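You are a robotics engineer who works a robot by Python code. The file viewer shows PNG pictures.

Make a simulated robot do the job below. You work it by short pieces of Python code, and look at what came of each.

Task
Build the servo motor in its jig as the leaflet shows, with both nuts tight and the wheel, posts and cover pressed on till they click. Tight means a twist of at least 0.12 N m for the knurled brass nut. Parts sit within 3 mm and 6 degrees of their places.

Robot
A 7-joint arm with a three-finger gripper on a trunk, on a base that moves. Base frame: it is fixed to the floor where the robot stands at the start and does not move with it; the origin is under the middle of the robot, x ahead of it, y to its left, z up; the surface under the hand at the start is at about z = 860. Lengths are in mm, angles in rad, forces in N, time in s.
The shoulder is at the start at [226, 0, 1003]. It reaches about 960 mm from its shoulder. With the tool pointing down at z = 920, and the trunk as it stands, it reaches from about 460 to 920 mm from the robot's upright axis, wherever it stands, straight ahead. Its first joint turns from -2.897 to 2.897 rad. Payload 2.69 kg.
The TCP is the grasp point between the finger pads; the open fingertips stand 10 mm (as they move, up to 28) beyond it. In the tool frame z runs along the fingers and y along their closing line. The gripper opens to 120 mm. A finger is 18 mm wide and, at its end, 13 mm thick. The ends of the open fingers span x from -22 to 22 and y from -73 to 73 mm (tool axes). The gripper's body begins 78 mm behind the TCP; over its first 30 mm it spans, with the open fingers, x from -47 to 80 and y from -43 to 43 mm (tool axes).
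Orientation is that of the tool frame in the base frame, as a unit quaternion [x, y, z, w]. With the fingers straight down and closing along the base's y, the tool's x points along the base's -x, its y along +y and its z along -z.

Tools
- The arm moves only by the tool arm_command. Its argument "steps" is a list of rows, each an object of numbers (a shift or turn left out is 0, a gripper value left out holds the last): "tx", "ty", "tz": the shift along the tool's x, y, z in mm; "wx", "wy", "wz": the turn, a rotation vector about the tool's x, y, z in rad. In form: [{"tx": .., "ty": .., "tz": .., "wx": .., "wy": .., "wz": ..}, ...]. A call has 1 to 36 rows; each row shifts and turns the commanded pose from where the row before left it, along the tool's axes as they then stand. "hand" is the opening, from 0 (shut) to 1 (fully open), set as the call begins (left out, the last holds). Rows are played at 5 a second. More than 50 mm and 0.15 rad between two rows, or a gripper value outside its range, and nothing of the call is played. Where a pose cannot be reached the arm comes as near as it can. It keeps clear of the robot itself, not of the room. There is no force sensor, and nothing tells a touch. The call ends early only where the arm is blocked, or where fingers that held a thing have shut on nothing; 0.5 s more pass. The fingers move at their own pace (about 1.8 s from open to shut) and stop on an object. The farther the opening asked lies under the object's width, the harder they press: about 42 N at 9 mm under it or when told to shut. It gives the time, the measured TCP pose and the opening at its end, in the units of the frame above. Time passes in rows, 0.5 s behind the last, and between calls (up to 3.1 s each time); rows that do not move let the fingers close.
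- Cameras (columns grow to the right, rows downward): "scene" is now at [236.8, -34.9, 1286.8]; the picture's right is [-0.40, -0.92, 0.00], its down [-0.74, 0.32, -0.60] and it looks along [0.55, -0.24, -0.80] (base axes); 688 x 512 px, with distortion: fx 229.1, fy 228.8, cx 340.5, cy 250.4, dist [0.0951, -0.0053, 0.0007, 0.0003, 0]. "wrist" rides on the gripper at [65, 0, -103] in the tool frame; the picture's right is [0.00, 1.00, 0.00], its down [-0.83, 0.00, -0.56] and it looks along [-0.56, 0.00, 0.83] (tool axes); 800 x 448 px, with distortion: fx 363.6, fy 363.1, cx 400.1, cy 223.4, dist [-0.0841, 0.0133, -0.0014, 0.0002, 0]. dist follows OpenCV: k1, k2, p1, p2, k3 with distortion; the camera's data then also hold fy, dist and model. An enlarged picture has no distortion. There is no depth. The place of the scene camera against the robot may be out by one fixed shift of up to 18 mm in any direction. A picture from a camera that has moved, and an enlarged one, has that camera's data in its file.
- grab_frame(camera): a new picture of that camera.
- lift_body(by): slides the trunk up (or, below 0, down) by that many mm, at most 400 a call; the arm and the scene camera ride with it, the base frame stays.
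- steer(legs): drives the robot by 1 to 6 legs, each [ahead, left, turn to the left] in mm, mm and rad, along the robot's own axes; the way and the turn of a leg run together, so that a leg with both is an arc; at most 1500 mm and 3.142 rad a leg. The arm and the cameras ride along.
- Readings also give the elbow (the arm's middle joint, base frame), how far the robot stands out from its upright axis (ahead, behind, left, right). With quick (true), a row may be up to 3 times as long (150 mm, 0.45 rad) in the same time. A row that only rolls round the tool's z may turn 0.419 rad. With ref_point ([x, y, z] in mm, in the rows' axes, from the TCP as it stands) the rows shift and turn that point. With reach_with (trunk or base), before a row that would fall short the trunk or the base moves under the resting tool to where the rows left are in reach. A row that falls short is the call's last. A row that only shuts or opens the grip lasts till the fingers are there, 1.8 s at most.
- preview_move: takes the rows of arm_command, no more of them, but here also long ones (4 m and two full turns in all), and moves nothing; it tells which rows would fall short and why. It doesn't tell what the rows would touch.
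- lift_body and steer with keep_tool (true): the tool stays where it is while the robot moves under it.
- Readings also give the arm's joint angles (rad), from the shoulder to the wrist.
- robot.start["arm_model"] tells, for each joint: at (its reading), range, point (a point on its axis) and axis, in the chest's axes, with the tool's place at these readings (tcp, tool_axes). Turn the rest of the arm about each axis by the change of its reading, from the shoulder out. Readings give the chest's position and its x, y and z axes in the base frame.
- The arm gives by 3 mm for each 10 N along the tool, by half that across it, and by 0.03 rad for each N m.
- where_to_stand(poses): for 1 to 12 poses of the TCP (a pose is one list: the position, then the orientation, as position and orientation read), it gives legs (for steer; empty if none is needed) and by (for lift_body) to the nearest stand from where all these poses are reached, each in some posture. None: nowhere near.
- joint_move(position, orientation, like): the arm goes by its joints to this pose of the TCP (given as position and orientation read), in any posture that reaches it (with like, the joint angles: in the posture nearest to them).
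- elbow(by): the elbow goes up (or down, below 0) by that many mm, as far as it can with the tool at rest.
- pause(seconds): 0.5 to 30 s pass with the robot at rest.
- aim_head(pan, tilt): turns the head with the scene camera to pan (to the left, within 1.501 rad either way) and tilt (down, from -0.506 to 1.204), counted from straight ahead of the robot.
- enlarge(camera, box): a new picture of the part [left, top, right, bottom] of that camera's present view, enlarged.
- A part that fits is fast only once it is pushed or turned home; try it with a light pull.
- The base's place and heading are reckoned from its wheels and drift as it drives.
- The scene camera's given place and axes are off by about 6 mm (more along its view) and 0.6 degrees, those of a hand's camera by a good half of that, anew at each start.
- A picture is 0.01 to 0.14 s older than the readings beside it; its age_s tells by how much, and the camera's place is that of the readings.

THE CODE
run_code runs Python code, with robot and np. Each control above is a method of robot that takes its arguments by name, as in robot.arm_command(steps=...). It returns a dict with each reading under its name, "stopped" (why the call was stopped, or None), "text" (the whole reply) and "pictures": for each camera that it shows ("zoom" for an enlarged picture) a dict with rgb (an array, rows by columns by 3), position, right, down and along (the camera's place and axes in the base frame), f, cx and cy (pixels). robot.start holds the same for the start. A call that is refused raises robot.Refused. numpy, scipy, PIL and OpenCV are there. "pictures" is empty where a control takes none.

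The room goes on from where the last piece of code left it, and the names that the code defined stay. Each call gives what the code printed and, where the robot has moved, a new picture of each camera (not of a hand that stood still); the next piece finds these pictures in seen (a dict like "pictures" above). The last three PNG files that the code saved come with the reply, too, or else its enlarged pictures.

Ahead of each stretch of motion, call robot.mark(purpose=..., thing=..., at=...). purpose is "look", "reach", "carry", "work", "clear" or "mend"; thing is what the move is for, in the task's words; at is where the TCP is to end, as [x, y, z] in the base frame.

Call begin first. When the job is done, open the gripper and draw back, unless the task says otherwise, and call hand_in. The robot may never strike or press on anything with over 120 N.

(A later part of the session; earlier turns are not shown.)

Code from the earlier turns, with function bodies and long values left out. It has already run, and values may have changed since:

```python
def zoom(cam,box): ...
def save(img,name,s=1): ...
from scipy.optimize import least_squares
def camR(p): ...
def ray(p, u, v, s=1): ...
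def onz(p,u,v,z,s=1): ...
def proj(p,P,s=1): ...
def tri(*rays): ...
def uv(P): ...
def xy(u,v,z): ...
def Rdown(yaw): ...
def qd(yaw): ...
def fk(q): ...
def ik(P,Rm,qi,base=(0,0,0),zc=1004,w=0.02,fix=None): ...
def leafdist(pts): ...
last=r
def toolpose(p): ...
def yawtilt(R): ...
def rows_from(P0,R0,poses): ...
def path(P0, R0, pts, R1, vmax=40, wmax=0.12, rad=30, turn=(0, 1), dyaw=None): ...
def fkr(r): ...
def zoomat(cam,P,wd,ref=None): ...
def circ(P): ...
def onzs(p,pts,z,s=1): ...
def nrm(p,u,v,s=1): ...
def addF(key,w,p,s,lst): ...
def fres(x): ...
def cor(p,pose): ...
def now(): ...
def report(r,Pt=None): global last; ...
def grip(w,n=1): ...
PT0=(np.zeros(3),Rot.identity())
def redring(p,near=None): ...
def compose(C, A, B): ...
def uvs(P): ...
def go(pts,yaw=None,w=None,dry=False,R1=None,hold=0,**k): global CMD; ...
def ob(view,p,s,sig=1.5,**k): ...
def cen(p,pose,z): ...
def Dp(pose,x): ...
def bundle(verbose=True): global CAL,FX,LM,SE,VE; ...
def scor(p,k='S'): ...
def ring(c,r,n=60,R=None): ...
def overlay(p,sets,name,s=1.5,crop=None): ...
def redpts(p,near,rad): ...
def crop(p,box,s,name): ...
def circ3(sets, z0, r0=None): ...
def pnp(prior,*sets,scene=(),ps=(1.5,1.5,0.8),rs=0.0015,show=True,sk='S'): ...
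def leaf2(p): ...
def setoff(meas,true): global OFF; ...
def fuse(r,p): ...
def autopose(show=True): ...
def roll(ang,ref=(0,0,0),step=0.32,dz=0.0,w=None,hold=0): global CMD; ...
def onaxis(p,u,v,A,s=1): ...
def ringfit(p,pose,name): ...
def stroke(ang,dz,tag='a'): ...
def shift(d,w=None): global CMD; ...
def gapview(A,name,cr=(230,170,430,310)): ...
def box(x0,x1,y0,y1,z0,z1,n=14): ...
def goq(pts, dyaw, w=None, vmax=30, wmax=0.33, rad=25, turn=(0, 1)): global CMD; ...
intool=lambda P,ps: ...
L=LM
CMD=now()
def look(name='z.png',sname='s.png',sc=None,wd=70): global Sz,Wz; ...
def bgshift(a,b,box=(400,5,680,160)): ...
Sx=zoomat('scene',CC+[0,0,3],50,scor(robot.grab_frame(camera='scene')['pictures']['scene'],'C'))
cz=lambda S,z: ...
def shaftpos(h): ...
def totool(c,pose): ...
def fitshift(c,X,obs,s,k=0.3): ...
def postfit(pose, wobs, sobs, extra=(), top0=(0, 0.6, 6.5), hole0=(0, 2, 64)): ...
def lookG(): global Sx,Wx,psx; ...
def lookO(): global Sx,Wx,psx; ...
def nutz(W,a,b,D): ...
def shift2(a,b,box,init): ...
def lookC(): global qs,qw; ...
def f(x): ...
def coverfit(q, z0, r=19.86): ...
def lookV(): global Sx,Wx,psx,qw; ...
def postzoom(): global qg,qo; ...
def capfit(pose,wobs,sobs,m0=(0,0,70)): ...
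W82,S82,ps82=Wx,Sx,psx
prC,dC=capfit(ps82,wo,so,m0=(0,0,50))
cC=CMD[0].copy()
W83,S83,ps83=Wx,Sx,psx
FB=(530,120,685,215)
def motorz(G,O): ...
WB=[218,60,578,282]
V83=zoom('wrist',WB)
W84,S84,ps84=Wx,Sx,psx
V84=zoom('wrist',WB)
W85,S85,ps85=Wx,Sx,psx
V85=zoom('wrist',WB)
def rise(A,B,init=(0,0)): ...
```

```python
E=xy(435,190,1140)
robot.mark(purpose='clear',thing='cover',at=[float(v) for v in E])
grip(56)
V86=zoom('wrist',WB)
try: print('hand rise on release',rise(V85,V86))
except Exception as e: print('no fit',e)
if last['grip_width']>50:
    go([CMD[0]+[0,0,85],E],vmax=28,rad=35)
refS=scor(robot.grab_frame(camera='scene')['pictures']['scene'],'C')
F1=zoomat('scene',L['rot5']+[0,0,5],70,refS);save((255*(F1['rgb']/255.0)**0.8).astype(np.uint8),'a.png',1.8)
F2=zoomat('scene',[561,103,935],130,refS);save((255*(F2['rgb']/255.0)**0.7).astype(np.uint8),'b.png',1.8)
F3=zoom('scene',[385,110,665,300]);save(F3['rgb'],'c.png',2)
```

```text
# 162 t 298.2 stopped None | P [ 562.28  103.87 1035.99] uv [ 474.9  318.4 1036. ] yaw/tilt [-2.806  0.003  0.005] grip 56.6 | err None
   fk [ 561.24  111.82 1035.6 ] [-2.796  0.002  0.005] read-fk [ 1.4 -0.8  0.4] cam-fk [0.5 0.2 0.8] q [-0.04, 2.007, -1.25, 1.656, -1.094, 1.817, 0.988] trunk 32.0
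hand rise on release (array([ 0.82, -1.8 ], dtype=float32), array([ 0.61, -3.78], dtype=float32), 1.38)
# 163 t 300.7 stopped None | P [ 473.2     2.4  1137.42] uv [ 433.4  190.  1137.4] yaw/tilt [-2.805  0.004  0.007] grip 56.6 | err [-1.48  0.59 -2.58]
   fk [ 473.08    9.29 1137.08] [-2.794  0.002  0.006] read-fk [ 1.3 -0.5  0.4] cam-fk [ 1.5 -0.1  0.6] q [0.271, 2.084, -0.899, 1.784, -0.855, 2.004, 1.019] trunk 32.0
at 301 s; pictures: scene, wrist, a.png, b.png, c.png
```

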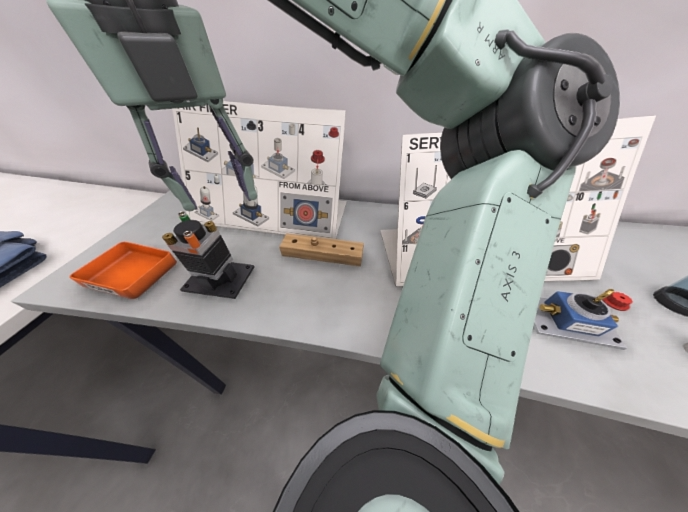

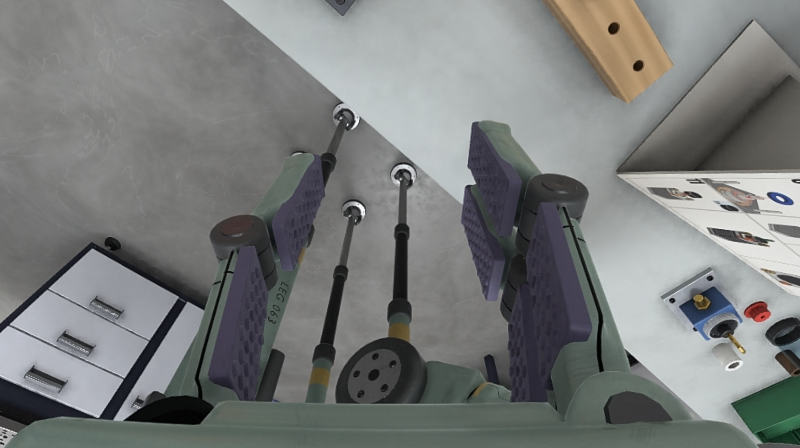

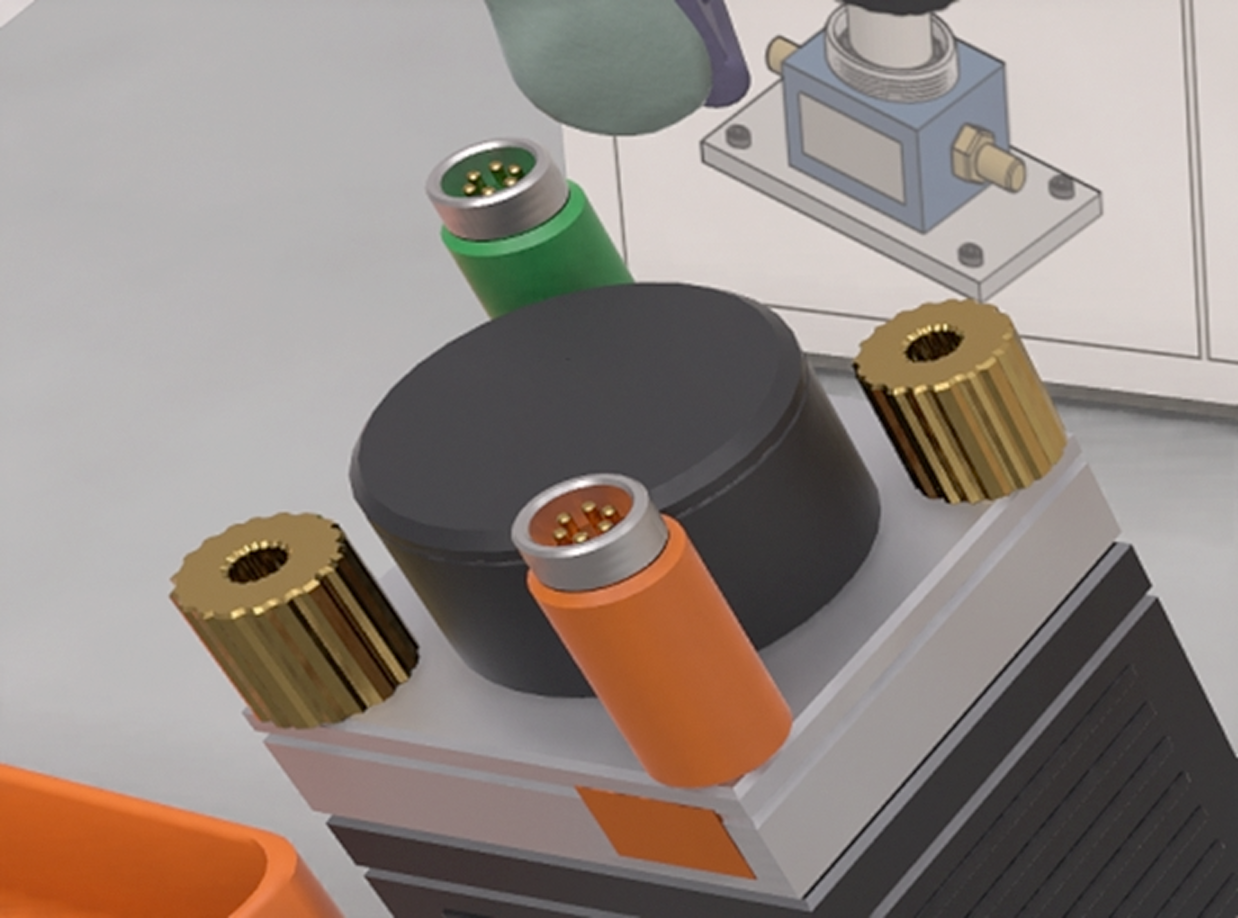

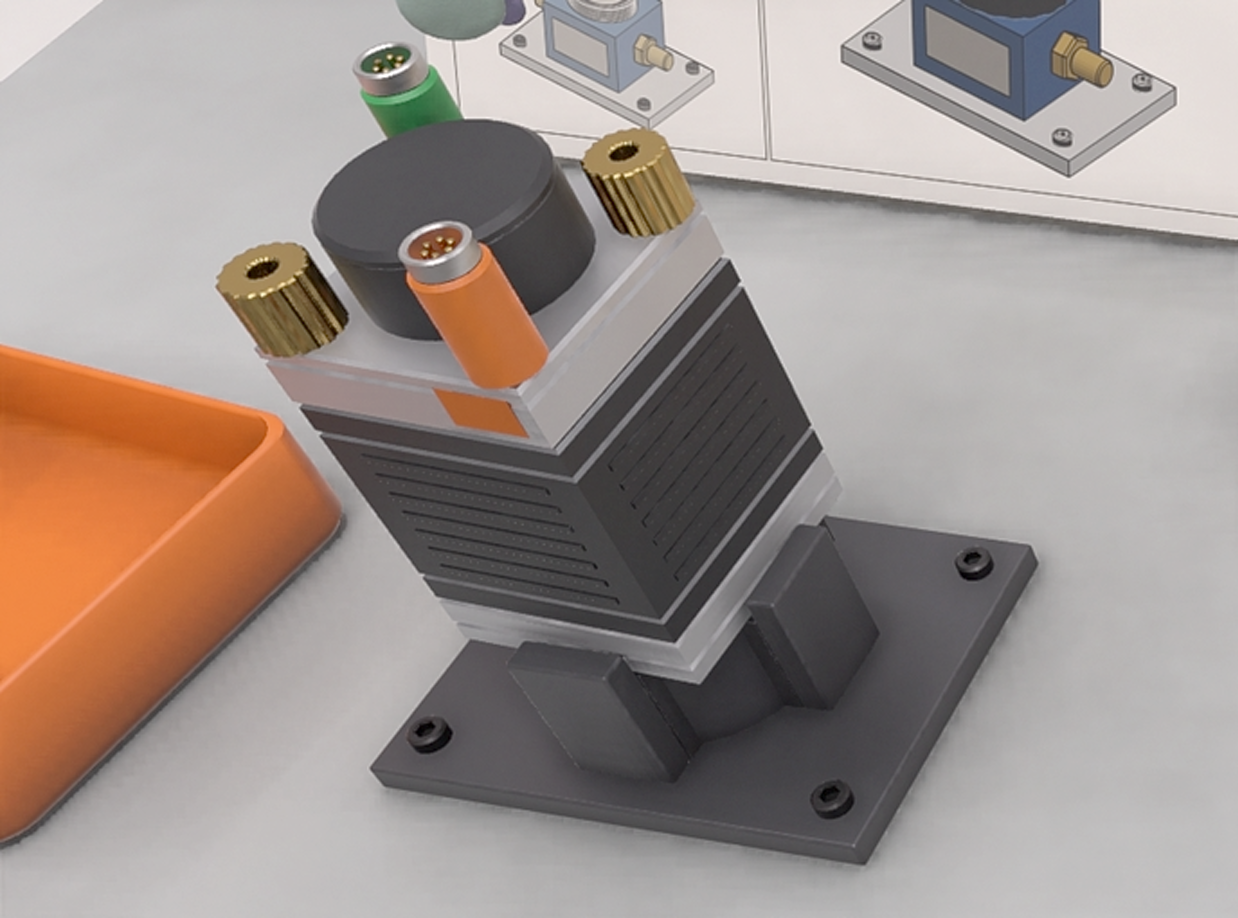

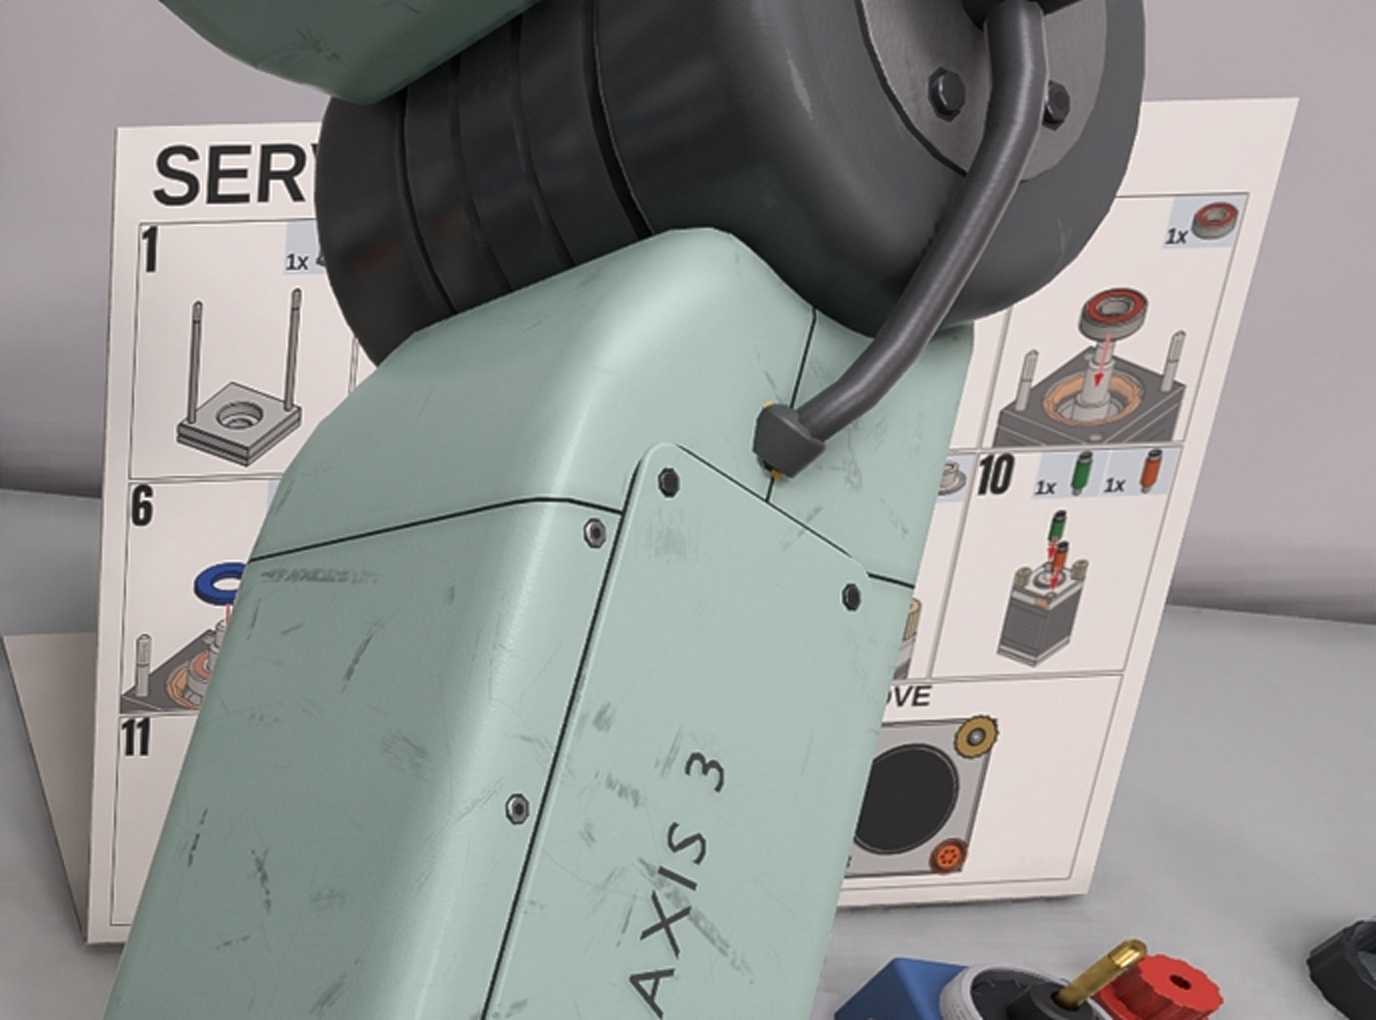

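Request:
hand_in()

```text
Handed in.
```

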